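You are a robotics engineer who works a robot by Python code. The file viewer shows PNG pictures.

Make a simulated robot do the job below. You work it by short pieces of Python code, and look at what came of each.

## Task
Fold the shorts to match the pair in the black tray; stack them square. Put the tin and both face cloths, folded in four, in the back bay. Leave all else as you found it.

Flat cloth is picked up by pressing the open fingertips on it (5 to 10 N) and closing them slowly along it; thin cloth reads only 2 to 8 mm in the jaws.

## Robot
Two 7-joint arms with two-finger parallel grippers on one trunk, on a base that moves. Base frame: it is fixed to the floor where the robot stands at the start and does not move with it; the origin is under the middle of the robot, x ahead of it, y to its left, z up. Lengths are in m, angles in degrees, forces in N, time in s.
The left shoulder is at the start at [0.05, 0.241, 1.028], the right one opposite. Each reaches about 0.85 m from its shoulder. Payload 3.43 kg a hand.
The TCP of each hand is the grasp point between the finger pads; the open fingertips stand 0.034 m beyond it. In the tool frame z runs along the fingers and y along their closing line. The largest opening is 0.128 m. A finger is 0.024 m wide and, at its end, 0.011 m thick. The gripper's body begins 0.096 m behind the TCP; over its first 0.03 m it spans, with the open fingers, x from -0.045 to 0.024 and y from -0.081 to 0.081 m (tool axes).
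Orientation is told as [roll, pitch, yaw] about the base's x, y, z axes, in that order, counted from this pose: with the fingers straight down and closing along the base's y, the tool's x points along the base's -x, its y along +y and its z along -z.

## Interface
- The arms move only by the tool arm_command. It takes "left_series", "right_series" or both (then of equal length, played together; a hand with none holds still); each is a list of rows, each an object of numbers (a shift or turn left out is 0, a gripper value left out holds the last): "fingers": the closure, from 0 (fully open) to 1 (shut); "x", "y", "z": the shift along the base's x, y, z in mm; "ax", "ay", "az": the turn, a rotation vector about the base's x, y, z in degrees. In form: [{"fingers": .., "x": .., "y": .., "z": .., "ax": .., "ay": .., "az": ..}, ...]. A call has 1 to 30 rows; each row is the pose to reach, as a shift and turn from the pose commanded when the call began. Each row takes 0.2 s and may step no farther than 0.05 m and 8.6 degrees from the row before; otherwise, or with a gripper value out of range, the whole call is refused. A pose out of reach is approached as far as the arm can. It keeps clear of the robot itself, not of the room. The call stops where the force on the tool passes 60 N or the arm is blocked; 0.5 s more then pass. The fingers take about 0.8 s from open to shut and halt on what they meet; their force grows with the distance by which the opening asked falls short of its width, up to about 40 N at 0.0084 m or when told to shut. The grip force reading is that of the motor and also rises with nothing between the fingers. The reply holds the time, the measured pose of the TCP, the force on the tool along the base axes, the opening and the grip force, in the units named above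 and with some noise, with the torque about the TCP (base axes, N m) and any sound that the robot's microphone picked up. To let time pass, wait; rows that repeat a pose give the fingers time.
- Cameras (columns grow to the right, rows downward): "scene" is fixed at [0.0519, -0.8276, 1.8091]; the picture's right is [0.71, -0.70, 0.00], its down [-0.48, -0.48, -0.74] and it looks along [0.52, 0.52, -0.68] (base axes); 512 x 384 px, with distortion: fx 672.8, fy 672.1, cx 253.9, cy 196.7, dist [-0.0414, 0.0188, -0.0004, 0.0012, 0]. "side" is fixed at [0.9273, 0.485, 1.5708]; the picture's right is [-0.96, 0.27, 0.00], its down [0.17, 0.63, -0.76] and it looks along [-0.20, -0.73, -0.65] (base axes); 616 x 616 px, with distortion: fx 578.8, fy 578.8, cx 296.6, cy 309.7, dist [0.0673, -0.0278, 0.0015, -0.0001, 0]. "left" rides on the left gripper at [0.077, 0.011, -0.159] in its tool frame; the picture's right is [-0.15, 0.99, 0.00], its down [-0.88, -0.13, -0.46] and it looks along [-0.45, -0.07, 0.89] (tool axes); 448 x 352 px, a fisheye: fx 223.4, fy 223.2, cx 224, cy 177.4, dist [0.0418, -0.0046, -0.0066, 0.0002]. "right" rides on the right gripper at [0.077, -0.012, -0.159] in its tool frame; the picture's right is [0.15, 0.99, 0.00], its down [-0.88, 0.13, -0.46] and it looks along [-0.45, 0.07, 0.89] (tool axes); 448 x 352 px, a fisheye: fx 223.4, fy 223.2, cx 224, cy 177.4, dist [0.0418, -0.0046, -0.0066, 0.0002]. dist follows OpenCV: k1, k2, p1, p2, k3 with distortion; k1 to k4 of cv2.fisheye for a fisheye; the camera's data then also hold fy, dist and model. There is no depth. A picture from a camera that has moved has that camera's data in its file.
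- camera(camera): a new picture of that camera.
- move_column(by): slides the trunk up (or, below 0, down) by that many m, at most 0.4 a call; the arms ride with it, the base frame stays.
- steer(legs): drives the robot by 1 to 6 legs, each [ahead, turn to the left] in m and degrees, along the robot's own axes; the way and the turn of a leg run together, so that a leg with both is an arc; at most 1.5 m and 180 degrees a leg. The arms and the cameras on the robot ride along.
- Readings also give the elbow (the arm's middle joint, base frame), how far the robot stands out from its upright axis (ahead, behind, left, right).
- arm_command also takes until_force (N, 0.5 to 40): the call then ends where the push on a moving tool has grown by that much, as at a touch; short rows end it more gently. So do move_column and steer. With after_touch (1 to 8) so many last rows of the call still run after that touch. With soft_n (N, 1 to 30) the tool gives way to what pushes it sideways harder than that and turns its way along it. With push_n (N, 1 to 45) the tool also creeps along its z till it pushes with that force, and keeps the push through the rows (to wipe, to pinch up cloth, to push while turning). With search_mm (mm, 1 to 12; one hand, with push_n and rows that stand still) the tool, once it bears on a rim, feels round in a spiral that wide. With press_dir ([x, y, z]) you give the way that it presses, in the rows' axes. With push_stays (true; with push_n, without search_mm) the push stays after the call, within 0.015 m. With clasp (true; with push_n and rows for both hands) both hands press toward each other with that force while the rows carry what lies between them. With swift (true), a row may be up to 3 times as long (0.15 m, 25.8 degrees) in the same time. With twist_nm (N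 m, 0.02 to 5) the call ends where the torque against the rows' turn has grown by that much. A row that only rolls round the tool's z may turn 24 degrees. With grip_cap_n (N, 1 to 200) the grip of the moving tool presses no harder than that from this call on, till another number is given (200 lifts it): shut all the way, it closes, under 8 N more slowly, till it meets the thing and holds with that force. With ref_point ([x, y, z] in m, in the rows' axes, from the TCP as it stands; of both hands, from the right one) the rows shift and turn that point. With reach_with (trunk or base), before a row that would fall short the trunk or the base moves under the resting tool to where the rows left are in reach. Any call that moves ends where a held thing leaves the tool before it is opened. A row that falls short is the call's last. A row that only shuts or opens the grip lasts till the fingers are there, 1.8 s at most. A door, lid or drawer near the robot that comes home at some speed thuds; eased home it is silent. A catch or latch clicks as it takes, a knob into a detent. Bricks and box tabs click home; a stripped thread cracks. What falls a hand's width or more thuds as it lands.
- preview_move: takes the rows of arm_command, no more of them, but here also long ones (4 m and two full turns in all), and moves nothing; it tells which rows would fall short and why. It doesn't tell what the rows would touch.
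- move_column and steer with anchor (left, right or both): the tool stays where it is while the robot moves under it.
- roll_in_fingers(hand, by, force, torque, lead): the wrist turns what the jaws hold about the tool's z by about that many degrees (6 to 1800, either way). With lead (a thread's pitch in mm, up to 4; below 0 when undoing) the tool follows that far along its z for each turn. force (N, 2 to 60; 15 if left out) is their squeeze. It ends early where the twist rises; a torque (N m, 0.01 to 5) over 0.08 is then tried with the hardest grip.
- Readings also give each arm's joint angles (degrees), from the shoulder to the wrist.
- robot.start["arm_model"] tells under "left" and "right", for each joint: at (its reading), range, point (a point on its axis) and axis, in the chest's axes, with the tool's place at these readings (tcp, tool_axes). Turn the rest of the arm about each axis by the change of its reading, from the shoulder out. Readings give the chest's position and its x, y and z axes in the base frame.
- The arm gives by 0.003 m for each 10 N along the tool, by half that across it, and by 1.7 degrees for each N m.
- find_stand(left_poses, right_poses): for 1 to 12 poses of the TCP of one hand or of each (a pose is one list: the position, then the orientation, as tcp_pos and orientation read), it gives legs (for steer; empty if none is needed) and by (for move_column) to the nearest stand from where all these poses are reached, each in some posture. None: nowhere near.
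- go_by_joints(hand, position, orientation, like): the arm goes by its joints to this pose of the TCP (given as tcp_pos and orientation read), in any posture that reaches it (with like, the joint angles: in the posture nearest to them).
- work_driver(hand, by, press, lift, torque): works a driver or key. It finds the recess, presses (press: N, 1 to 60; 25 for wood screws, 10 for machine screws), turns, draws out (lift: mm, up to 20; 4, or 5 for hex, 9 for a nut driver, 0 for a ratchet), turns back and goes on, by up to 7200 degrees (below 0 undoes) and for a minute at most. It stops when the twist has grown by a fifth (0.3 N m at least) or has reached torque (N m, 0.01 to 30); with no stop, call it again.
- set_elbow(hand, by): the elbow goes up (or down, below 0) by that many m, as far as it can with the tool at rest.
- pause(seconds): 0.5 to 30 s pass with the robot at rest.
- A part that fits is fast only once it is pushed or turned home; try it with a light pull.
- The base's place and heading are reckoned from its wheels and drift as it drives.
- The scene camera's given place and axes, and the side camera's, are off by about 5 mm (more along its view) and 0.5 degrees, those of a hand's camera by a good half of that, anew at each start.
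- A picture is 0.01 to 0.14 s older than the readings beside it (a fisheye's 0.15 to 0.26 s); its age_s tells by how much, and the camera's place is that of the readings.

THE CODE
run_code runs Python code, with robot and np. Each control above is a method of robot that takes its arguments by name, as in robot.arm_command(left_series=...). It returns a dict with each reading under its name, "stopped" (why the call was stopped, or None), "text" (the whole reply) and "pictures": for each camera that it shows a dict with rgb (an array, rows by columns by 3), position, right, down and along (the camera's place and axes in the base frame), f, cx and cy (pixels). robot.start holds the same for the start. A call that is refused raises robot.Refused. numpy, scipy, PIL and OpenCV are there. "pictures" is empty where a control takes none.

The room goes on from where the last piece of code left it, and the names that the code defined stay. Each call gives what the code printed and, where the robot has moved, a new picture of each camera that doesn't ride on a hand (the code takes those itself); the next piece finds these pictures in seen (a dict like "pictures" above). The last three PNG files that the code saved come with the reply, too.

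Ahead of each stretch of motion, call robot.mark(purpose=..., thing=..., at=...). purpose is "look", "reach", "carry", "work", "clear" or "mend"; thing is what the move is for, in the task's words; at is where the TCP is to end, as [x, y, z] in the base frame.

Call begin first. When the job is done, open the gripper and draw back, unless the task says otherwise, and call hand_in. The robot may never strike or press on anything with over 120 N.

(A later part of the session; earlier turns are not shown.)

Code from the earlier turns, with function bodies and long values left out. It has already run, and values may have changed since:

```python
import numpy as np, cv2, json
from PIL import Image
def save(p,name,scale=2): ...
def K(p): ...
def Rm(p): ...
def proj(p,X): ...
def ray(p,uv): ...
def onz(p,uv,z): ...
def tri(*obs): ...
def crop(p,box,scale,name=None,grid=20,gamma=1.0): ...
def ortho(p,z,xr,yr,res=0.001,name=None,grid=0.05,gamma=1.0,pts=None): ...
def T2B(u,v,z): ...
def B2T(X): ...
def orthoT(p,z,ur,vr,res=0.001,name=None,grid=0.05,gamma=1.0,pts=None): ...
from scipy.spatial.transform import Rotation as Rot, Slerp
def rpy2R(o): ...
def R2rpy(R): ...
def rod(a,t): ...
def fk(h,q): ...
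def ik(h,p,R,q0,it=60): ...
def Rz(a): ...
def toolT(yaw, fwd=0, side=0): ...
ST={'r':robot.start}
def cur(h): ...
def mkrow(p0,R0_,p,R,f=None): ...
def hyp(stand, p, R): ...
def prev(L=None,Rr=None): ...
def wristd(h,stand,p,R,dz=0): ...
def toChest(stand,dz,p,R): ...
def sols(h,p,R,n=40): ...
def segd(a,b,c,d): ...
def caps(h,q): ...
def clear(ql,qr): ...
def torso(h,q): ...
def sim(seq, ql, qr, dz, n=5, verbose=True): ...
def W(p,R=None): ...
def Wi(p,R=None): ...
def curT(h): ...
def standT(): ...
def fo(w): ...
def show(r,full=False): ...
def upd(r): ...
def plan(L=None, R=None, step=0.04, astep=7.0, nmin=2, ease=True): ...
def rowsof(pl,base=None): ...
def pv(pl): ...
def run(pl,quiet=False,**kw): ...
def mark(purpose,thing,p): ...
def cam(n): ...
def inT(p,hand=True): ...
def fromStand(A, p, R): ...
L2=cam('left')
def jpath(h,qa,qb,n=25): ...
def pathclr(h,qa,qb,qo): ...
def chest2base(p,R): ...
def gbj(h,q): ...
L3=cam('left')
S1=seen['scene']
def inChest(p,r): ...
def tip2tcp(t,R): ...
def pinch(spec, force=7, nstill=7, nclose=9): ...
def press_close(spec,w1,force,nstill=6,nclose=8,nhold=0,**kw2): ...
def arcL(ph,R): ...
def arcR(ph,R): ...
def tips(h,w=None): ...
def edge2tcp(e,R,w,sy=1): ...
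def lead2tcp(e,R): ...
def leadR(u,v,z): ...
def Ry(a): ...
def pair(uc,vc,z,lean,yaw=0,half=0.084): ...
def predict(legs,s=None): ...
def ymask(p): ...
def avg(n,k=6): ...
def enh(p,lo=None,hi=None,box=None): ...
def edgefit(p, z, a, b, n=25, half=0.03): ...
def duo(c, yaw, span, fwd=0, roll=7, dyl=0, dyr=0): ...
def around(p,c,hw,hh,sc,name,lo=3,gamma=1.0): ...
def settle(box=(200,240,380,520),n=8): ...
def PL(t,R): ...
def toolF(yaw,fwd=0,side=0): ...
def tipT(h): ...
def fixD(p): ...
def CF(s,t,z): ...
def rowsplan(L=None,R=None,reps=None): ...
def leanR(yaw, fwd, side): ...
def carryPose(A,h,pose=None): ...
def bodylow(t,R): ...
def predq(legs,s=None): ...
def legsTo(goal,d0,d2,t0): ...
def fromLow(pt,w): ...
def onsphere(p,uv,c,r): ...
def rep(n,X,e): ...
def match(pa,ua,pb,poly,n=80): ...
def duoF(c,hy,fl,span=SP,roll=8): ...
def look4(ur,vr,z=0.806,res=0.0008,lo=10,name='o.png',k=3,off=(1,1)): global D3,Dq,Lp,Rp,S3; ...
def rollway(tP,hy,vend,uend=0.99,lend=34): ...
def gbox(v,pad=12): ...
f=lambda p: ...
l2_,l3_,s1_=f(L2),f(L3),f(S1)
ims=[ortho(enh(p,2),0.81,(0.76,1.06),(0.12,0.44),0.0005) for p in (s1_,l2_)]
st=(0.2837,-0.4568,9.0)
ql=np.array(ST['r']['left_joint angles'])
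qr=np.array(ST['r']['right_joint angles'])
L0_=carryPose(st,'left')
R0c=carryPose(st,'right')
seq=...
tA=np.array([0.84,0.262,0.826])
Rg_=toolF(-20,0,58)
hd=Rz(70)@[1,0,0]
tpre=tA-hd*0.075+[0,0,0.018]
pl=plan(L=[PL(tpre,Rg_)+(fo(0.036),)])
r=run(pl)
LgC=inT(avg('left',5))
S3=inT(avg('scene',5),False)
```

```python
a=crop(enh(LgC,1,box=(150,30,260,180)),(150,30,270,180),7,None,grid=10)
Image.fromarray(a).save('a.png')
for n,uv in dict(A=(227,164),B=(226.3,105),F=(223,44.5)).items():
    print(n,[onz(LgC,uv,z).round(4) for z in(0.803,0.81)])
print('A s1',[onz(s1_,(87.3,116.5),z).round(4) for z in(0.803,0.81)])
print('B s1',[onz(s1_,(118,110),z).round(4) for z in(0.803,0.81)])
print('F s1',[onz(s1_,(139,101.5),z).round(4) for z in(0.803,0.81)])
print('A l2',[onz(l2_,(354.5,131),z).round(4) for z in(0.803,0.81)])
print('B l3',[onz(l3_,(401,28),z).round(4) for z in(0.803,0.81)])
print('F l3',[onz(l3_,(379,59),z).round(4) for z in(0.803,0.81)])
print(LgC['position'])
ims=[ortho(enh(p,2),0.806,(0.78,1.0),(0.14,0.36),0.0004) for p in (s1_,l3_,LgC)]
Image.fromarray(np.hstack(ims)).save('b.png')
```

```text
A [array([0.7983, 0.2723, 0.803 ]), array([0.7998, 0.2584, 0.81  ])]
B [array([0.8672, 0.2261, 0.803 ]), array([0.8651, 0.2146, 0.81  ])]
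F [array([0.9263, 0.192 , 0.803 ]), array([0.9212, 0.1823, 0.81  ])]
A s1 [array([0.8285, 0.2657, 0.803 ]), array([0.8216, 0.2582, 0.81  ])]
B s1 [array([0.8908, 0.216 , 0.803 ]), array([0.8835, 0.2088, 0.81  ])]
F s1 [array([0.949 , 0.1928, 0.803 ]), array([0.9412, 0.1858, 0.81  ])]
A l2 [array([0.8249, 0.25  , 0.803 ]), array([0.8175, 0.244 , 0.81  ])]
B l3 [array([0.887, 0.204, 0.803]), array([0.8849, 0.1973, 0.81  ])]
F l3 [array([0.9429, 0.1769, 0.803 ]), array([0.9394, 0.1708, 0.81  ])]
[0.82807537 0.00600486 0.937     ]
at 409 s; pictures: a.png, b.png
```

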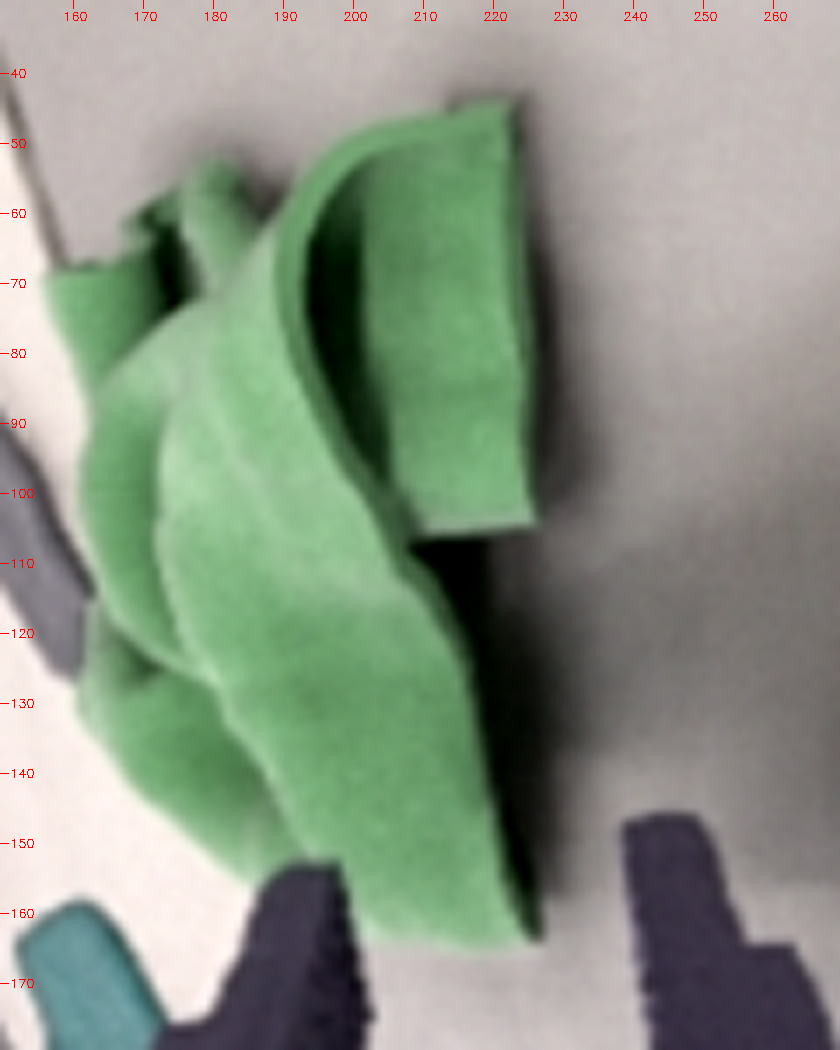

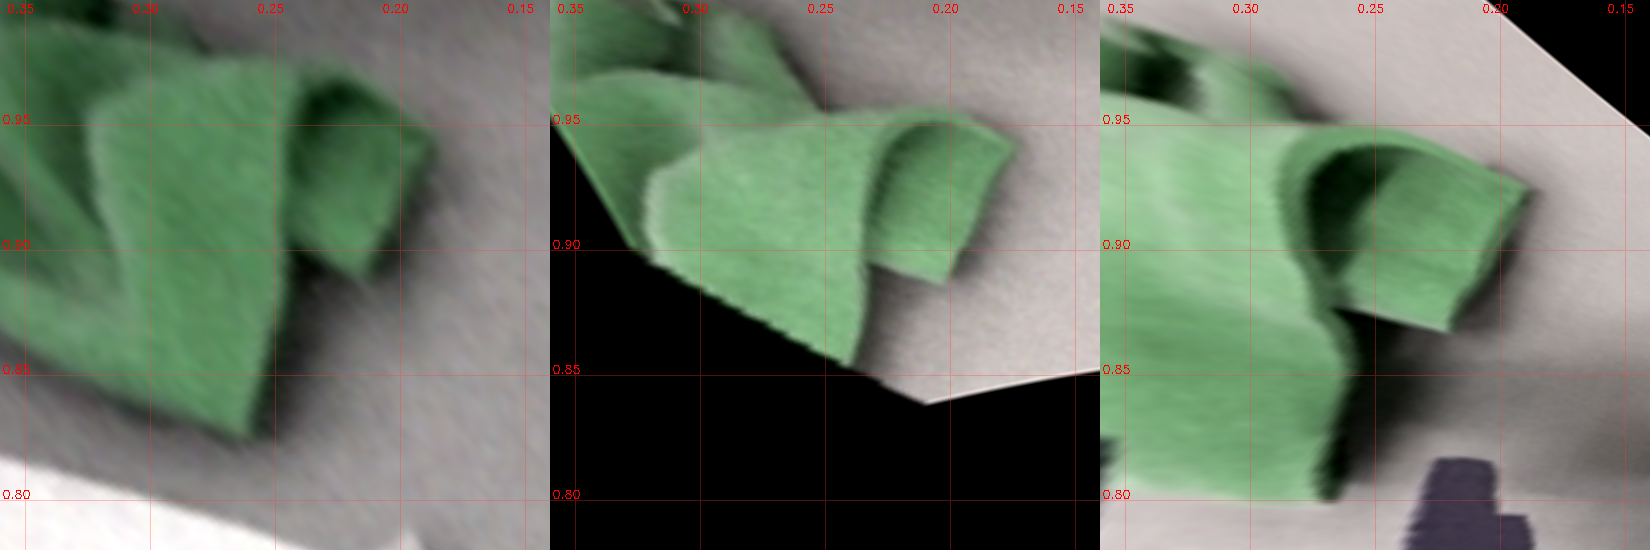

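```python
hA=76; Rg_=toolF(hA-90,0,57); hd=Rz(hA)@[1,0,0]; wA=0.044
lead=np.array([0.8475,0.222,0.0]); zt=0.80+(wA/2+0.011)*np.sin(np.radians(57))
tE=lead+hd*(wA/2*np.cos(np.radians(57)))+[0,0,zt+0.004]; print(tE)
mark('reach','green face cloth',tip2tcp(tE,Rg_))
pl=plan(L=[PL(tE,Rg_)+(fo(wA),)],step=0.02); print(pv(pl))
r=run(pl,quiet=True)
r=run(rowsplan(L=[PL(tE-[0,0,0.009],Rg_)],reps=[4]),until_force=5)
print(tipT('left'))
LgD=inT(avg('left',5)); crop(enh(LgD,1,box=(150,30,260,180)),(150,30,290,200),6,'a.png',grid=10);
ortho(enh(LgD,2),0.806,(0.76,0.98),(0.14,0.36),0.0003,'b.png');
```

```text
[0.85039872 0.23362614 0.83167613]
every row is in reach
STOPPED: stopped in row 4 (left hand): the force on the tool changed by as much as was asked; the commanded pose now lies on the row's line, as far along as the tool got
left tcpT [0.844  0.2058 0.8463] dir [ 0.2   0.81 -0.54] cl [-0.13 -0.53 -0.84] F [-2.9, 1.6, 2.0] w 0.0435 g 0.0 q [82.1, 36.4, -114.8, 47.4, -137.8, 65.0, 16.1]
right tcpT [ 0.8307 -0.9651  0.9988] dir [ 0.46  0.19 -0.87] cl [0.08 0.96 0.25] F [0.5, -1.3, 0.3] w 0.0285 g 0.0 q [-6.8, 84.8, 23.8, 84.2, 93.8, -78.7, 9.0]
t 411.4 stand (np.float64(0.2812), np.float64(-0.4583), np.float64(8.8)) chest [0.4002, -0.3745, 1.1441]
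  | left joints allow a turn about the tool's z of: [190.0, -170.0]
  | stopped in row 4 (left hand): the force on the tool changed by as much as was asked; the commanded pose now lies on the row's line, as far along as the tool got
[0.8509006  0.23350442 0.82783232]
at 411 s; pictures: scene, side, a.png, b.png
```

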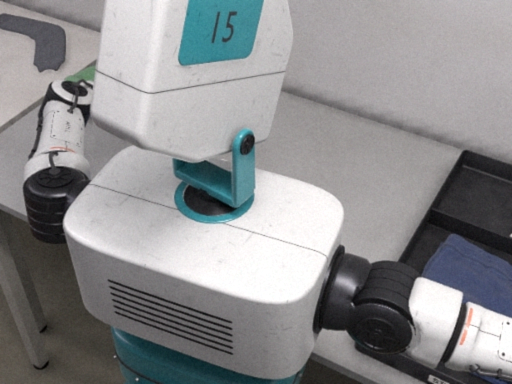

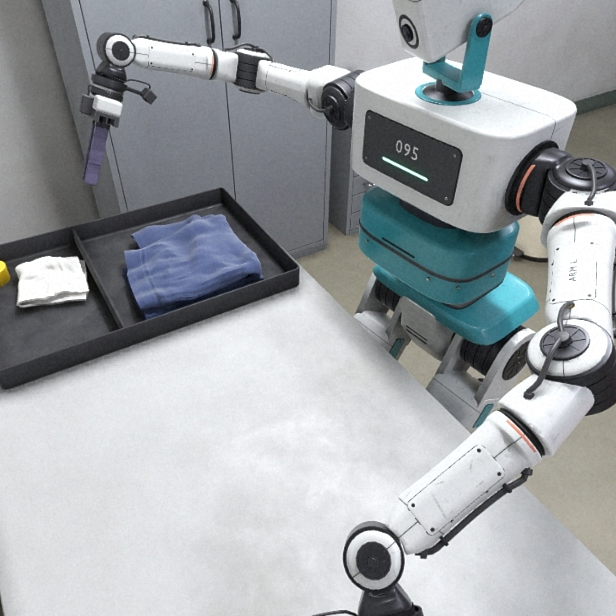

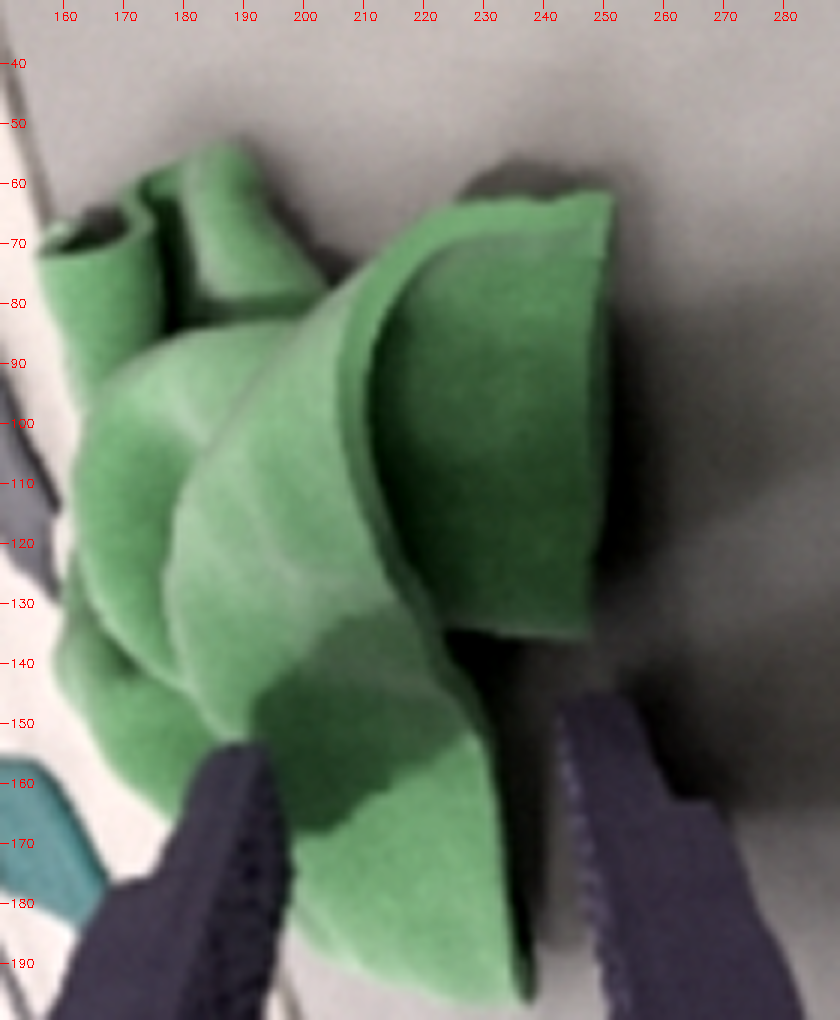

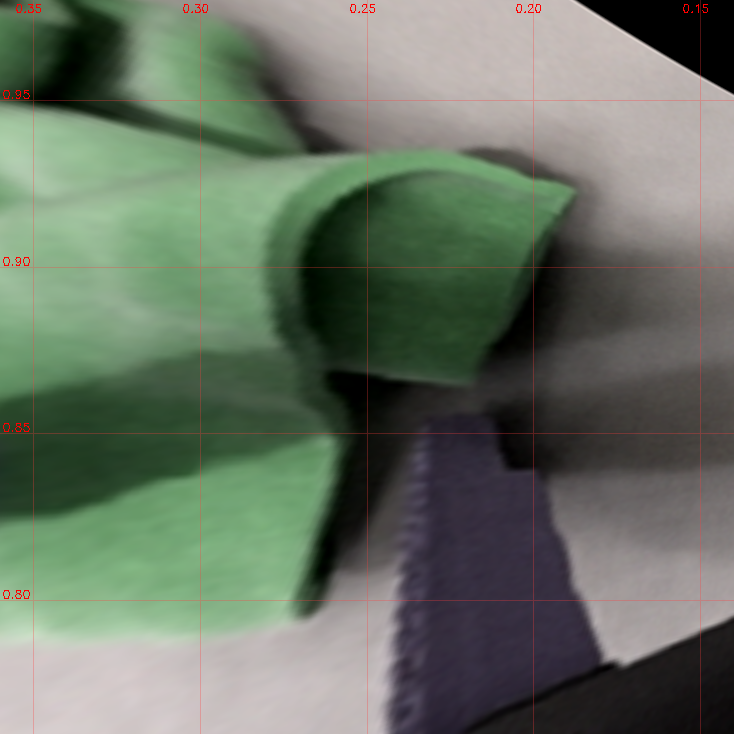

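```python
for n,a,b in [('kink',(216,122),(230.5,152)),('A',(227,164),(238.5,196)),('B',(226.3,105),(247.5,136)),('F',(223,44.5),(251.5,61.5)),('k2',(207.5,110),(221,136))]:
    print(n,tri((LgC,a),(LgD,b)))
print(LgC['position'],LgD['position'])
p,R=curT('left')
for y in (0.022,0.033):
    for x in (0.012,-0.012):
        q=p+R@[x,y,0.034]; print(q.round(4),proj(LgD,q).round(1))
```

```text
kink (array([0.85261142, 0.23812828, 0.81658908]), [0.0002, 0.0002])
A (array([0.80001551, 0.25657843, 0.81099161]), [0.0001, 0.0001])
B (array([0.86507604, 0.21366117, 0.81024923]), [0.0003, 0.0003])
F (array([0.92282036, 0.18534601, 0.80777418]), [0.0, 0.0])
k2 (array([0.86975965, 0.24323959, 0.81932342]), [0.0001, 0.0001])
[0.82807537 0.00600486 0.937     ] [0.88507726 0.05225401 0.9231    ]
[0.8598 0.219  0.8094] [[246.  141.9]]
[0.8365 0.2247 0.8093] [[248.7 165.8]]
[0.8584 0.2132 0.8002] [[258.  140.4]]
[0.8351 0.2189 0.8001] [[260.1 164.3]]
at 411 s; pictures: none, as the robot has not moved
```

```python
t0=tipT('left'); t0[2]=0.8283
t1=t0+hd*0.036+[0.001,0,0]; t2=t1+np.array([-0.034,0.013,0.001])
mark('reach','green face cloth',tip2tcp(t2,Rg_))
pl=plan(L=[PL(t0+hd*0.018+[0.002,0,0],Rg_),PL(t1,Rg_),PL(t2,Rg_)],step=0.008); print(len(pl['left']),pv(pl))
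r=run(pl)
LgE=inT(avg('left',5)); crop(enh(LgE,1,box=(150,30,260,180)),(150,30,290,200),6,'a.png',grid=10);
ortho(enh(LgE,2),0.815,(0.76,0.98),(0.14,0.36),0.0003,'b.png');
```

```text
11 every row is in reach
left tcpT [0.8189 0.2541 0.8464] dir [ 0.21  0.81 -0.54] cl [-0.13 -0.53 -0.84] F [-1.9, 0.6, -0.4] w 0.0438 g 0.1 q [81.9, 42.1, -114.9, 47.8, -138.6, 60.1, 13.7]
right tcpT [ 0.8309 -0.9649  0.999 ] dir [ 0.46  0.19 -0.87] cl [0.08 0.96 0.25] F [0.7, -0.4, 0.8] w 0.0285 g 0.1 q [-6.8, 84.8, 23.8, 84.1, 93.8, -78.7, 9.0]
t 413.9 stand (np.float64(0.2812), np.float64(-0.4583), np.float64(8.8)) chest [0.4002, -0.3743, 1.1441]
  | left joints allow a turn about the tool's z of: [190.0, -170.0]
at 414 s; pictures: scene, side, a.png, b.png
```

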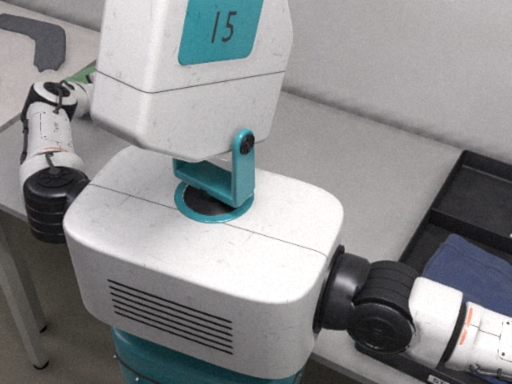

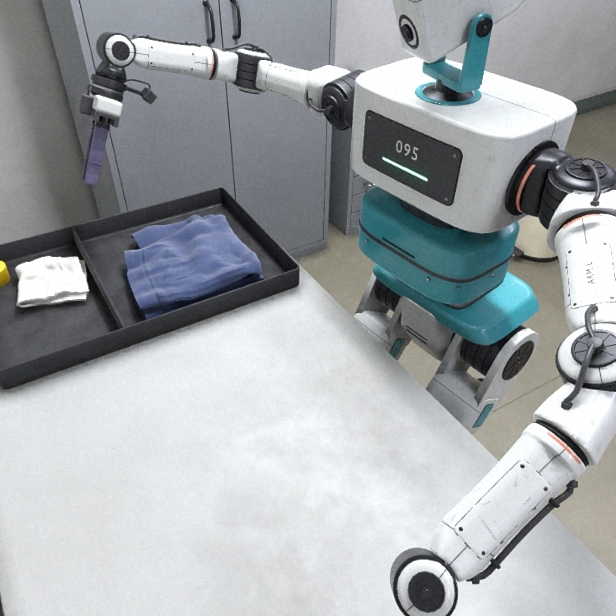

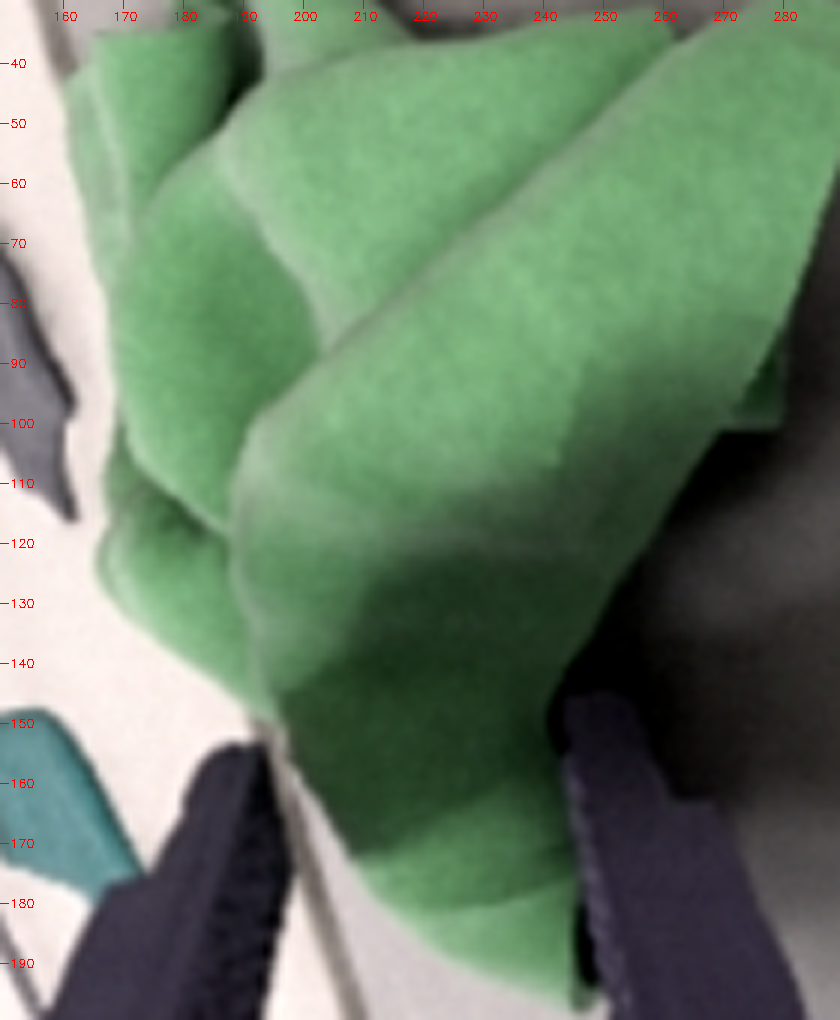

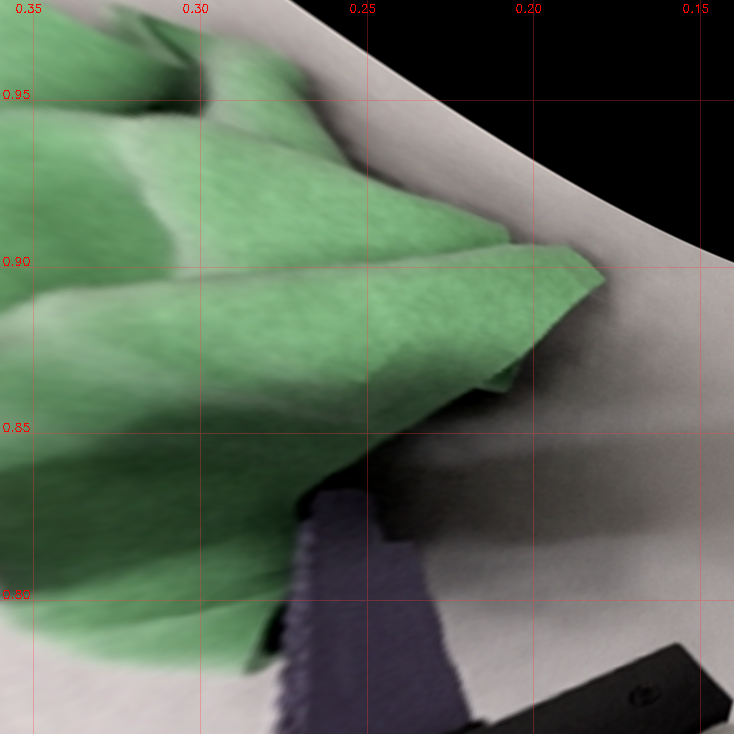

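```python
Rh=toolT(55,33); th=np.array([0.79,0.28,0.852])
mark('mend','green face cloth',tip2tcp(th-[0,0,0.045],Rh))
t0=tipT('left')
pl=plan(L=[PL(t0+[-0.006,-0.014,0.018],Slerp([0,1],Rot.from_matrix([Rg_,Rh]))(0.12).as_matrix()),PL([0.80,0.268,0.86],Slerp([0,1],Rot.from_matrix([Rg_,Rh]))(0.6).as_matrix()),PL(th,Rh)+(fo(0.052),)]); print(len(pl['left']),pv(pl))
print(min(min(q[2] for q in [p+R@np.array([x,y,0.034]) for x in(-.012,.012) for y in(-.037,.037)]) for p,R,f in pl['left']))
print(robot.preview_move(**rowsof({'left':[pl['left'][-1],PL([0.795,0.30,0.806],Rh)+(0.6,)]}))['text'])
```

```text
19 every row is in reach
0.7998036942253003
every row is in reach
at 414 s; pictures: scene, side
```

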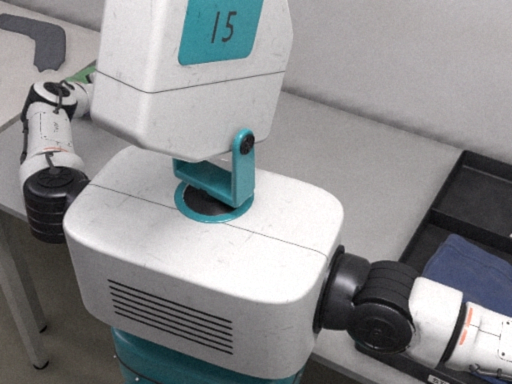

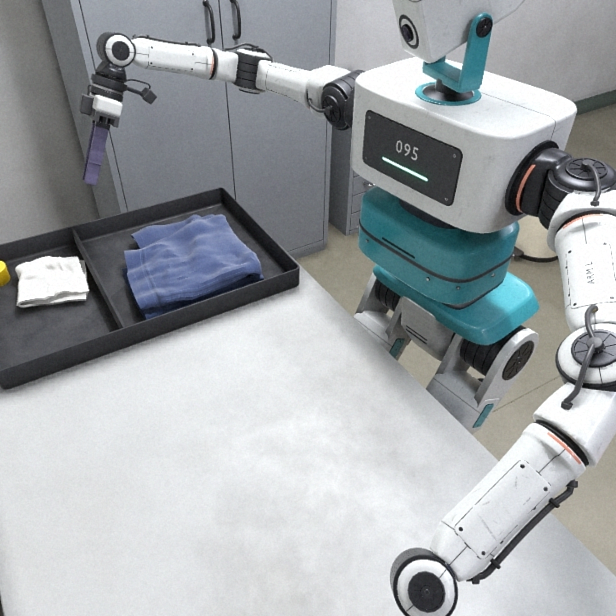

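```python
r=run(pl)
LgF=inT(avg('left',5)); save(LgF,'a.png',2.5)
ortho(enh(LgF,2),0.808,(0.72,0.98),(0.14,0.42),0.0004,'b.png');
```

```text
left tcpT [0.7794 0.2649 0.881 ] dir [ 0.31  0.45 -0.84] cl [-0.82  0.58  0.  ] F [-0.4, 0.3, -0.7] w 0.0518 g 0.1 q [98.8, 58.1, -121.9, 55.8, -99.0, 49.8, -127.1]
right tcpT [ 0.831  -0.9649  0.9989] dir [ 0.46  0.19 -0.87] cl [0.08 0.96 0.25] F [0.6, -0.3, 2.1] w 0.0285 g 0.1 q [-6.8, 84.8, 23.8, 84.2, 93.8, -78.7, 9.0]
t 418.2 stand (np.float64(0.2812), np.float64(-0.4583), np.float64(8.8)) chest [0.4003, -0.3743, 1.1441]
  | left joints allow a turn about the tool's z of: [40.0, -300.0]
at 418 s; pictures: scene, side, a.png, b.png
```

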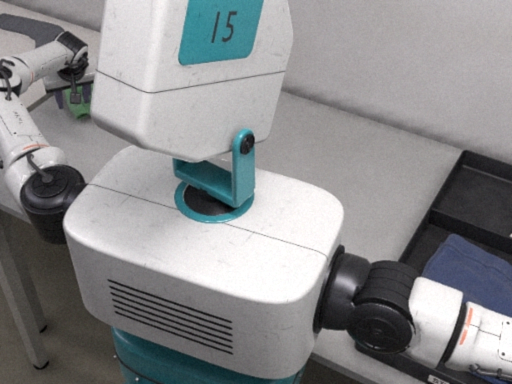

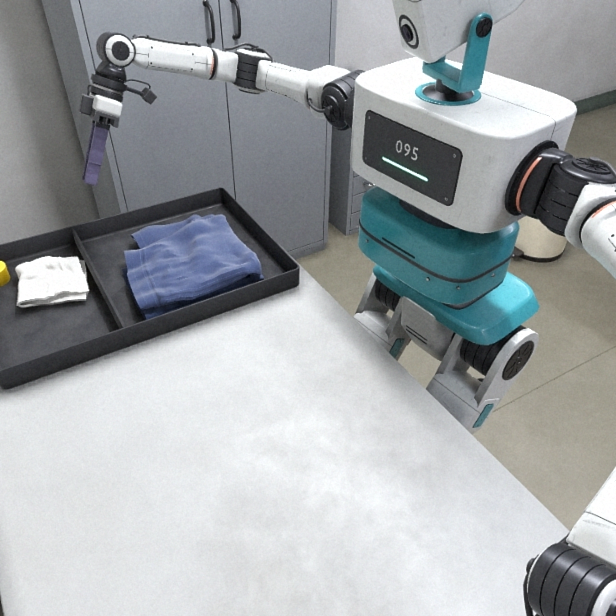

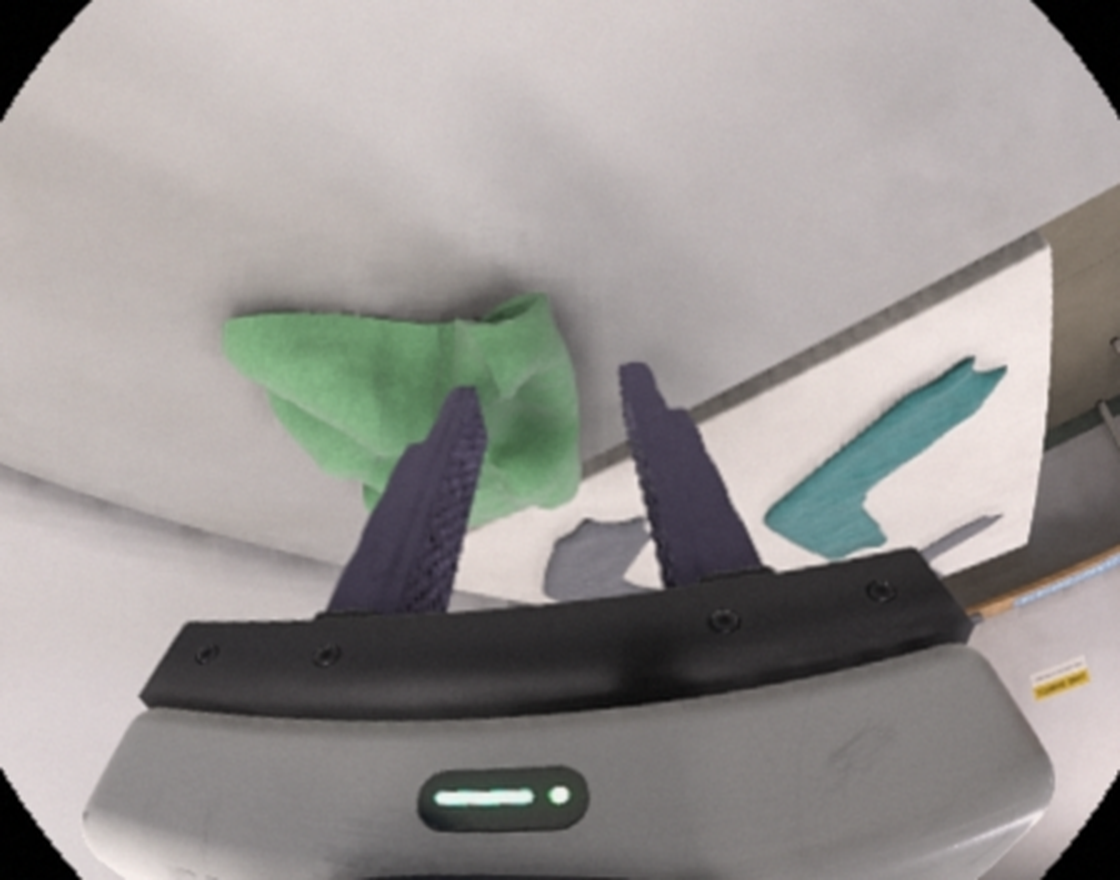

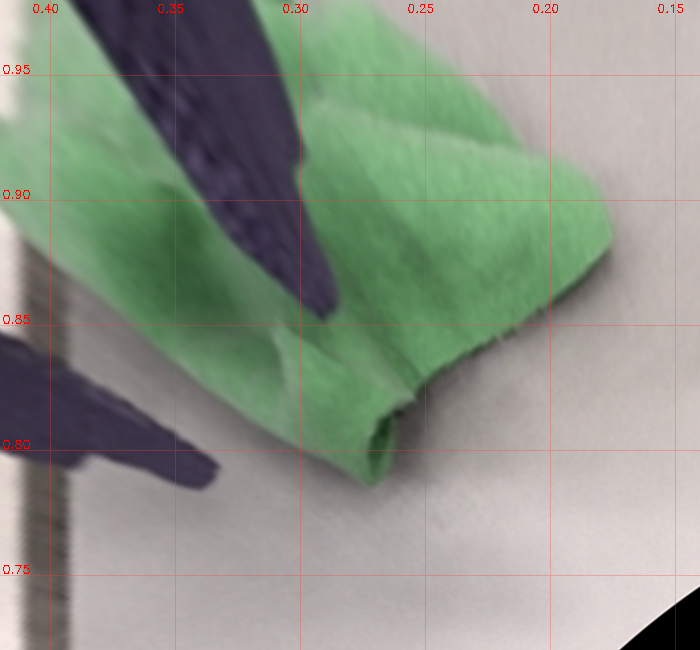

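```python
crop(enh(LgF,1,box=(150,100,260,190)),(150,100,260,190),9,'a.png',grid=10);
S3=inT(avg('scene',6),False); crop(enh(S3,1,box=(50,70,110,130)),(50,70,110,130),12,'b.png',grid=10);
```

```text
at 418 s; pictures: a.png, b.png
```

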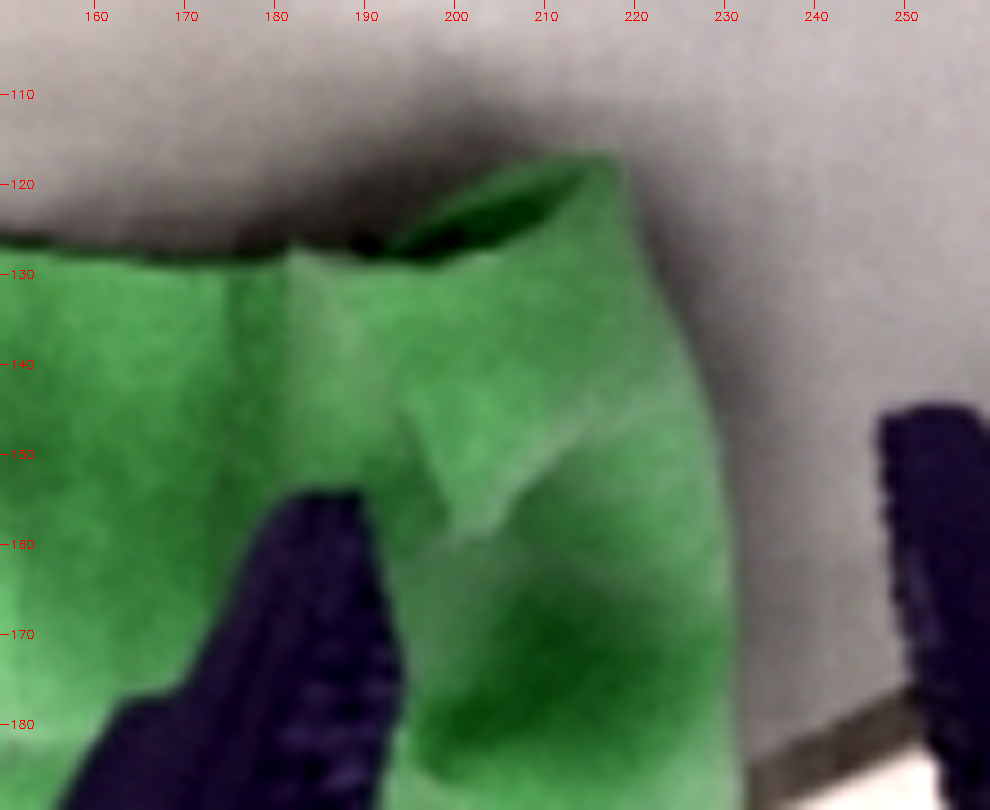

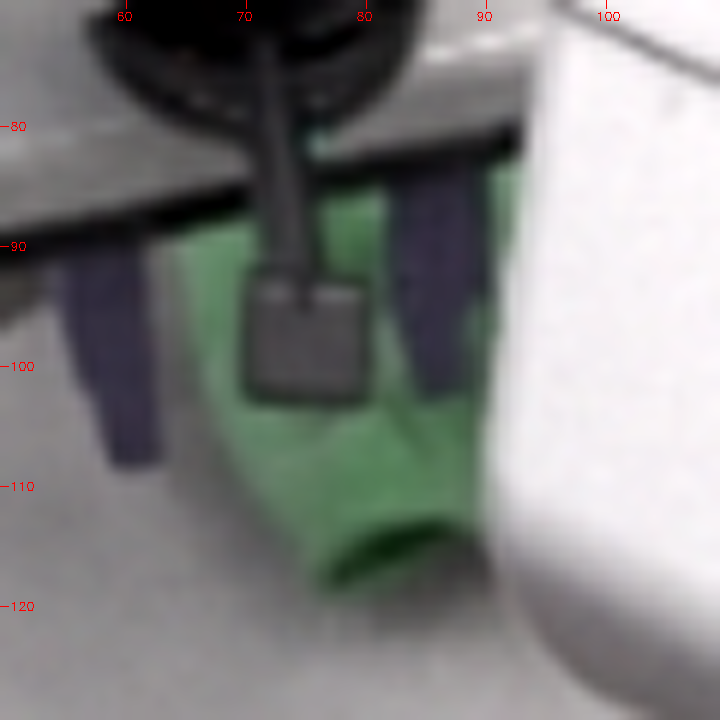

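```python
tp=np.array([0.805,0.274,0.815])
mark('reach','green face cloth',tip2tcp(tp-[0,0,0.008],Rh))
r=run(plan(L=[PL(tp,Rh)+(fo(0.054),)],step=0.02),quiet=True)
r=press_close({'left':[0,0,0]},0.0,8,nstill=4,nclose=10,nhold=2)
print(tipT('left'))
LgG=inT(avg('left',3)); crop(enh(LgG,1,box=(150,100,260,190)),(120,70,300,220),5,'a.png',grid=10);
```

```text
left tcpT [0.7979 0.257  0.8363] dir [ 0.32  0.45 -0.83] cl [-0.82  0.57 -0.01] F [1.6, -1.5, 7.9] w 0.0079 g 8.9 q [90.6, 52.8, -120.4, 48.6, -97.1, 44.1, -125.8]
right tcpT [ 0.8305 -0.9656  0.9987] dir [ 0.46  0.19 -0.87] cl [0.07 0.96 0.25] F [0.4, -0.4, 1.5] w 0.0285 g 0.0 q [-6.8, 84.8, 23.8, 84.2, 93.8, -78.7, 9.0]
t 429.6 stand (np.float64(0.2812), np.float64(-0.4583), np.float64(8.8)) chest [0.4, -0.3753, 1.1442]
  | left joints allow a turn about the tool's z of: [40.0, -300.0]
[0.80888816 0.2721231  0.80791867]
at 430 s; pictures: scene, side, a.png
```

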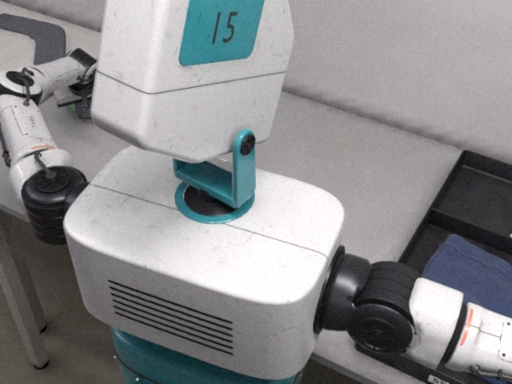

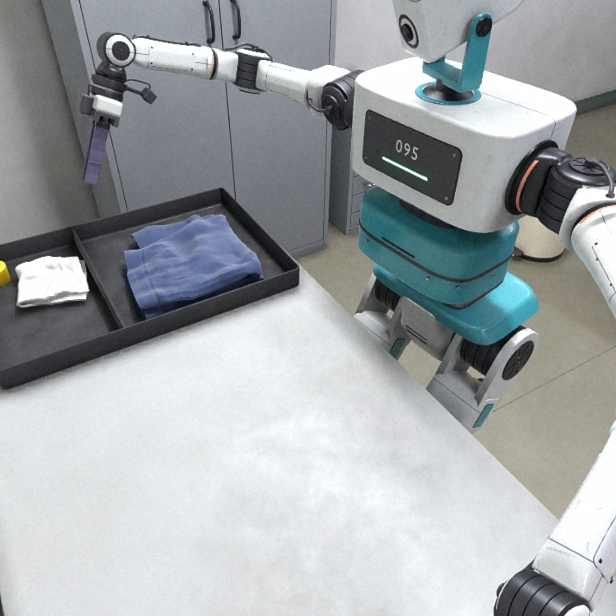

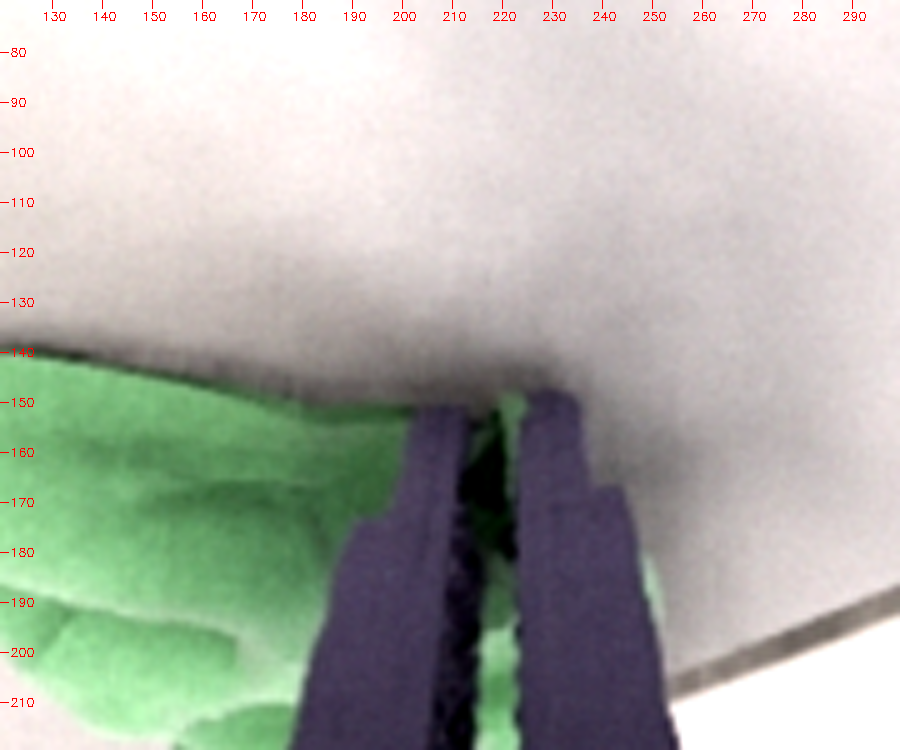

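```python
RL=toolF(-112,-26,18); tH=np.array([0.79,-0.25,1.135])
t0=tipT('left'); RR=toolT(60,58); tR=np.array([0.80,-0.52,1.0])
sl=Slerp([0,1],Rot.from_matrix([Rh,RL])); sr=Slerp([0,1],Rot.from_matrix([curT('right')[1],RR])); tr0=tipT('right')
Lw=[PL(t0+[0,-0.004,0.035],Rh),PL([0.81,0.20,0.97],sl(0.2).as_matrix()),PL([0.805,0.03,1.10],sl(0.6).as_matrix()),PL(tH,RL)]
Rw=[PL(tr0+(tR-tr0)*s+[0.03*np.sin(np.pi*s),0,0.02*np.sin(np.pi*s)],sr(s).as_matrix())+(fo(0.028),) for s in (0.04,0.27,0.6,1.0)]
pl=plan(L=Lw,R=Rw,step=0.035); print(len(pl['left']),pv(pl))
st=standT(); ql=np.array(ST['r']['left_joint angles']); qr=np.array(ST['r']['right_joint angles'])
sim([(st,a[:2],b[:2]) for a,b in zip(Lw,Rw)],ql,qr,0.116);
```

```text
24 every row is in reach
L [  96.   54. -121.   52.  -98.   49. -126.] 0.000 0.288 | R [ -7.  85.  23.  86.  95. -77.   8.] 0.000 0.333 | clr (np.float64(0.372), 0, 0)
L [ 114.   58. -119.   69. -101.   67. -118.] 0.000 0.292 | R [ -5.  85.  21.  99.  98. -69.   6.] 0.000 0.33 | clr (np.float64(0.372), 0, 0)
L [ 129.   51. -112.   86.  -95.   87.  -98.] 0.000 0.263 | R [-11.  98.  13. 113. 111. -42.  -3.] 0.000 0.282 | clr (np.float64(0.372), 0, 0)
L [ 131.   23. -102.   93.  -83.   93.  -60.] 0.000 0.168 | R [-39. 117.  30. 125. 116. -11. -17.] 0.000 0.195 | clr (np.float64(0.225), 4, 3)
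at 430 s; pictures: scene, side
```

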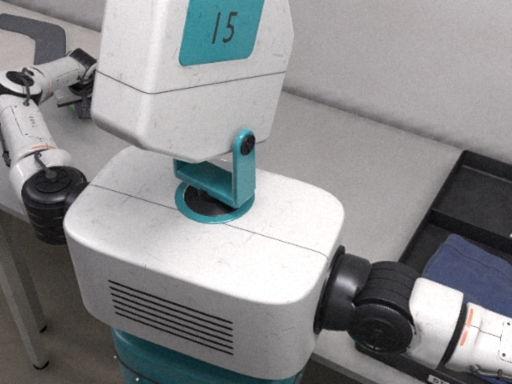

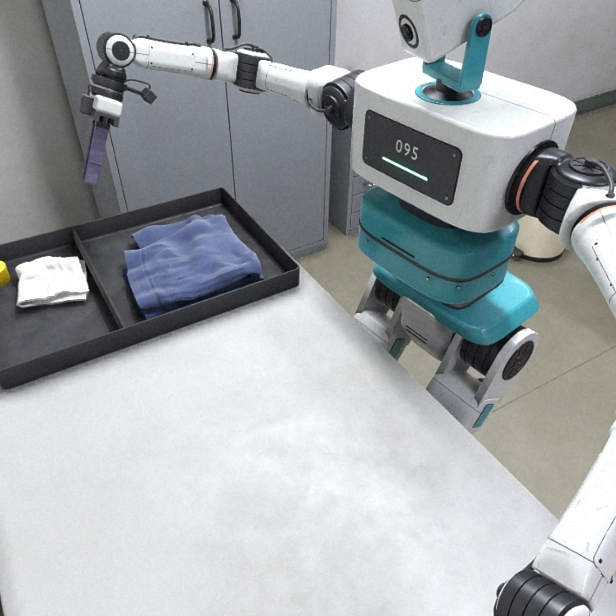

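```python
RR=toolT(55,48); tR=np.array([0.80,-0.52,0.98]); sr=Slerp([0,1],Rot.from_matrix([curT('right')[1],RR]))
Rw=[PL(tr0+(tR-tr0)*s+[0.03*np.sin(np.pi*s),0,0.02*np.sin(np.pi*s)],sr(s).as_matrix())+(fo(0.028),) for s in (0.04,0.27,0.6,1.0)]
pl=plan(L=Lw,R=Rw,step=0.035); print(pv(pl))
mark('carry','green face cloth',Lw[-1][0])
r=run(pl)
settle((150,250,420,560))
D3=inT(avg('side',4),False); Rp=inT(avg('right',3)); Lp=inT(avg('left',3))
around(D3,[0.8,-0.25,1.0],110,130,4,'a.png',lo=1); Image.fromarray(np.hstack([Lp['rgb'],Rp['rgb']])).resize((1792,704),Image.LANCZOS).save('h.png')
```

```text
every row is in reach
left tcpT [ 0.7719 -0.2583  1.1572] dir [ 0.43  0.27 -0.86] cl [-0.83  0.48 -0.26] F [1.2, -0.4, -2.1] w 0.0077 g 8.9 q [131.3, 23.2, -102.7, 94.0, -83.0, 92.8, -59.4]
right tcpT [ 0.786  -0.5401  1.0032] dir [ 0.43  0.61 -0.67] cl [-0.82  0.57  0.  ] F [0.4, 1.0, 1.5] w 0.0285 g 0.1 q [-35.2, 127.7, 27.4, 125.5, 94.5, -14.8, 17.0]
t 434.9 stand (np.float64(0.2812), np.float64(-0.4583), np.float64(8.8)) chest [0.4004, -0.3743, 1.144]
  | left joints allow a turn about the tool's z of: [110.0, -230.0]
  | right joints allow a turn about the tool's z of: [210.0, -190.0]
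72.4 115.7 84.9 85.5 94.9 60.2 78.9 81.7
at 438 s; pictures: scene, side, a.png, h.png
```

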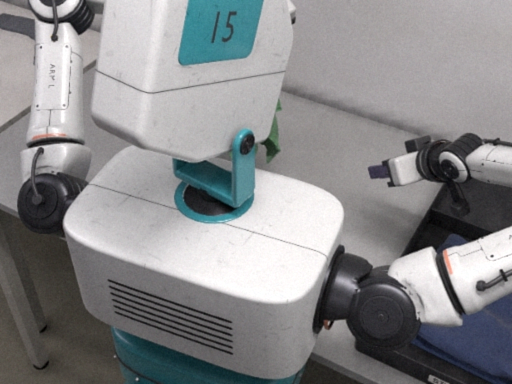

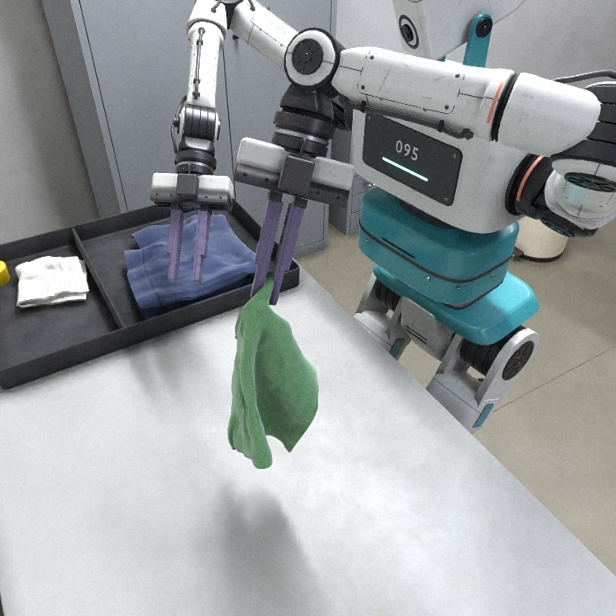

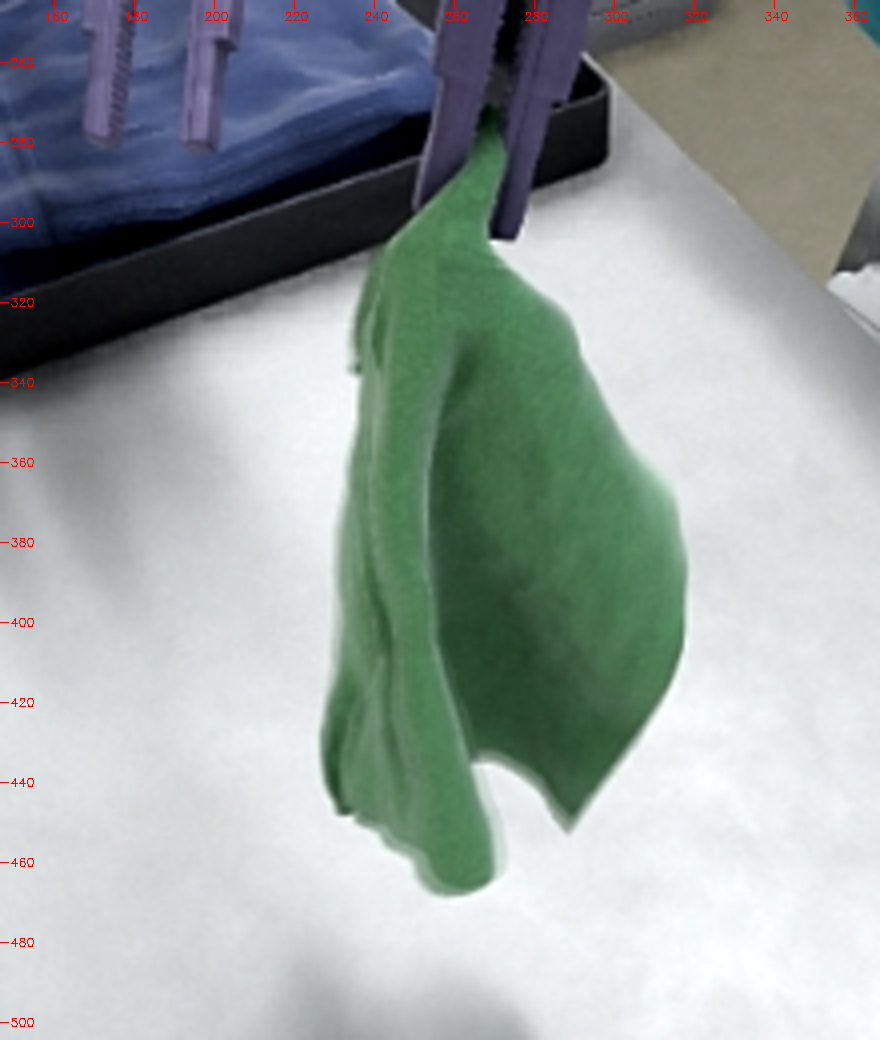

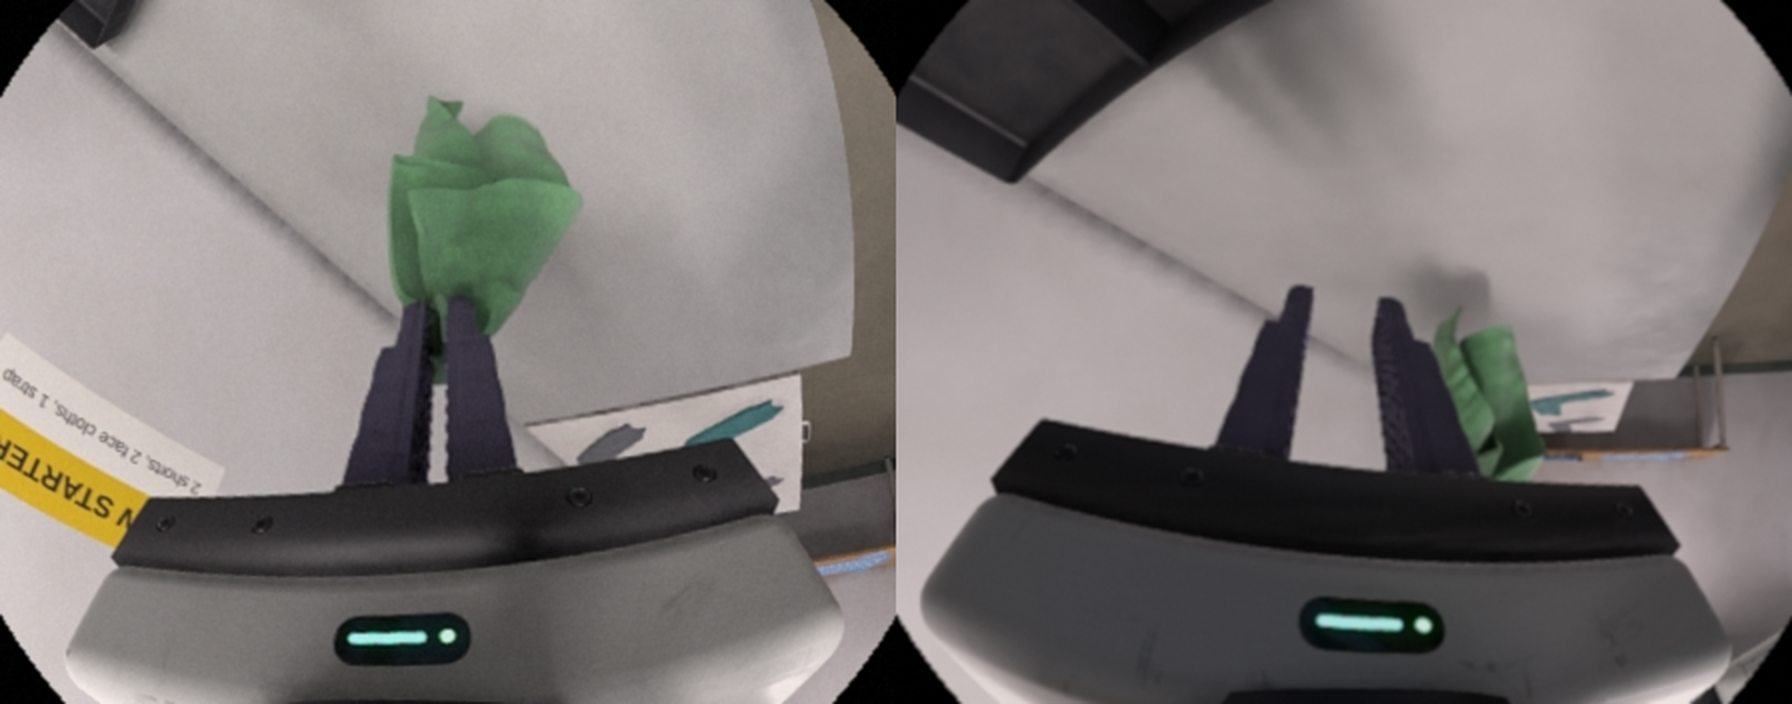

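```python
settle((150,250,420,560),10)
D3=inT(avg('side',4),False); Rp=inT(avg('right',4)); Lp=inT(avg('left',4)); S3=inT(avg('scene',4),False); Dq=dict(D3); Dq['cx']+=1; Dq['cy']+=1
crop(enh(D3,1,box=(210,260,340,480)),(210,260,340,480),5,'a.png',grid=10)
crop(enh(Lp,1,box=(180,35,310,200)),(180,35,310,200),6.5,'b.png',grid=10)
a=crop(enh(Rp,1,box=(250,130,340,245)),(250,130,340,245),7,None,grid=10); b=crop(enh(S3,1,box=(240,80,320,195)),(240,80,320,195),7,None,grid=10)
Image.fromarray(np.hstack([a,b])).save('c.png')
```

```text
3.6
at 439 s; pictures: a.png, b.png, c.png
```

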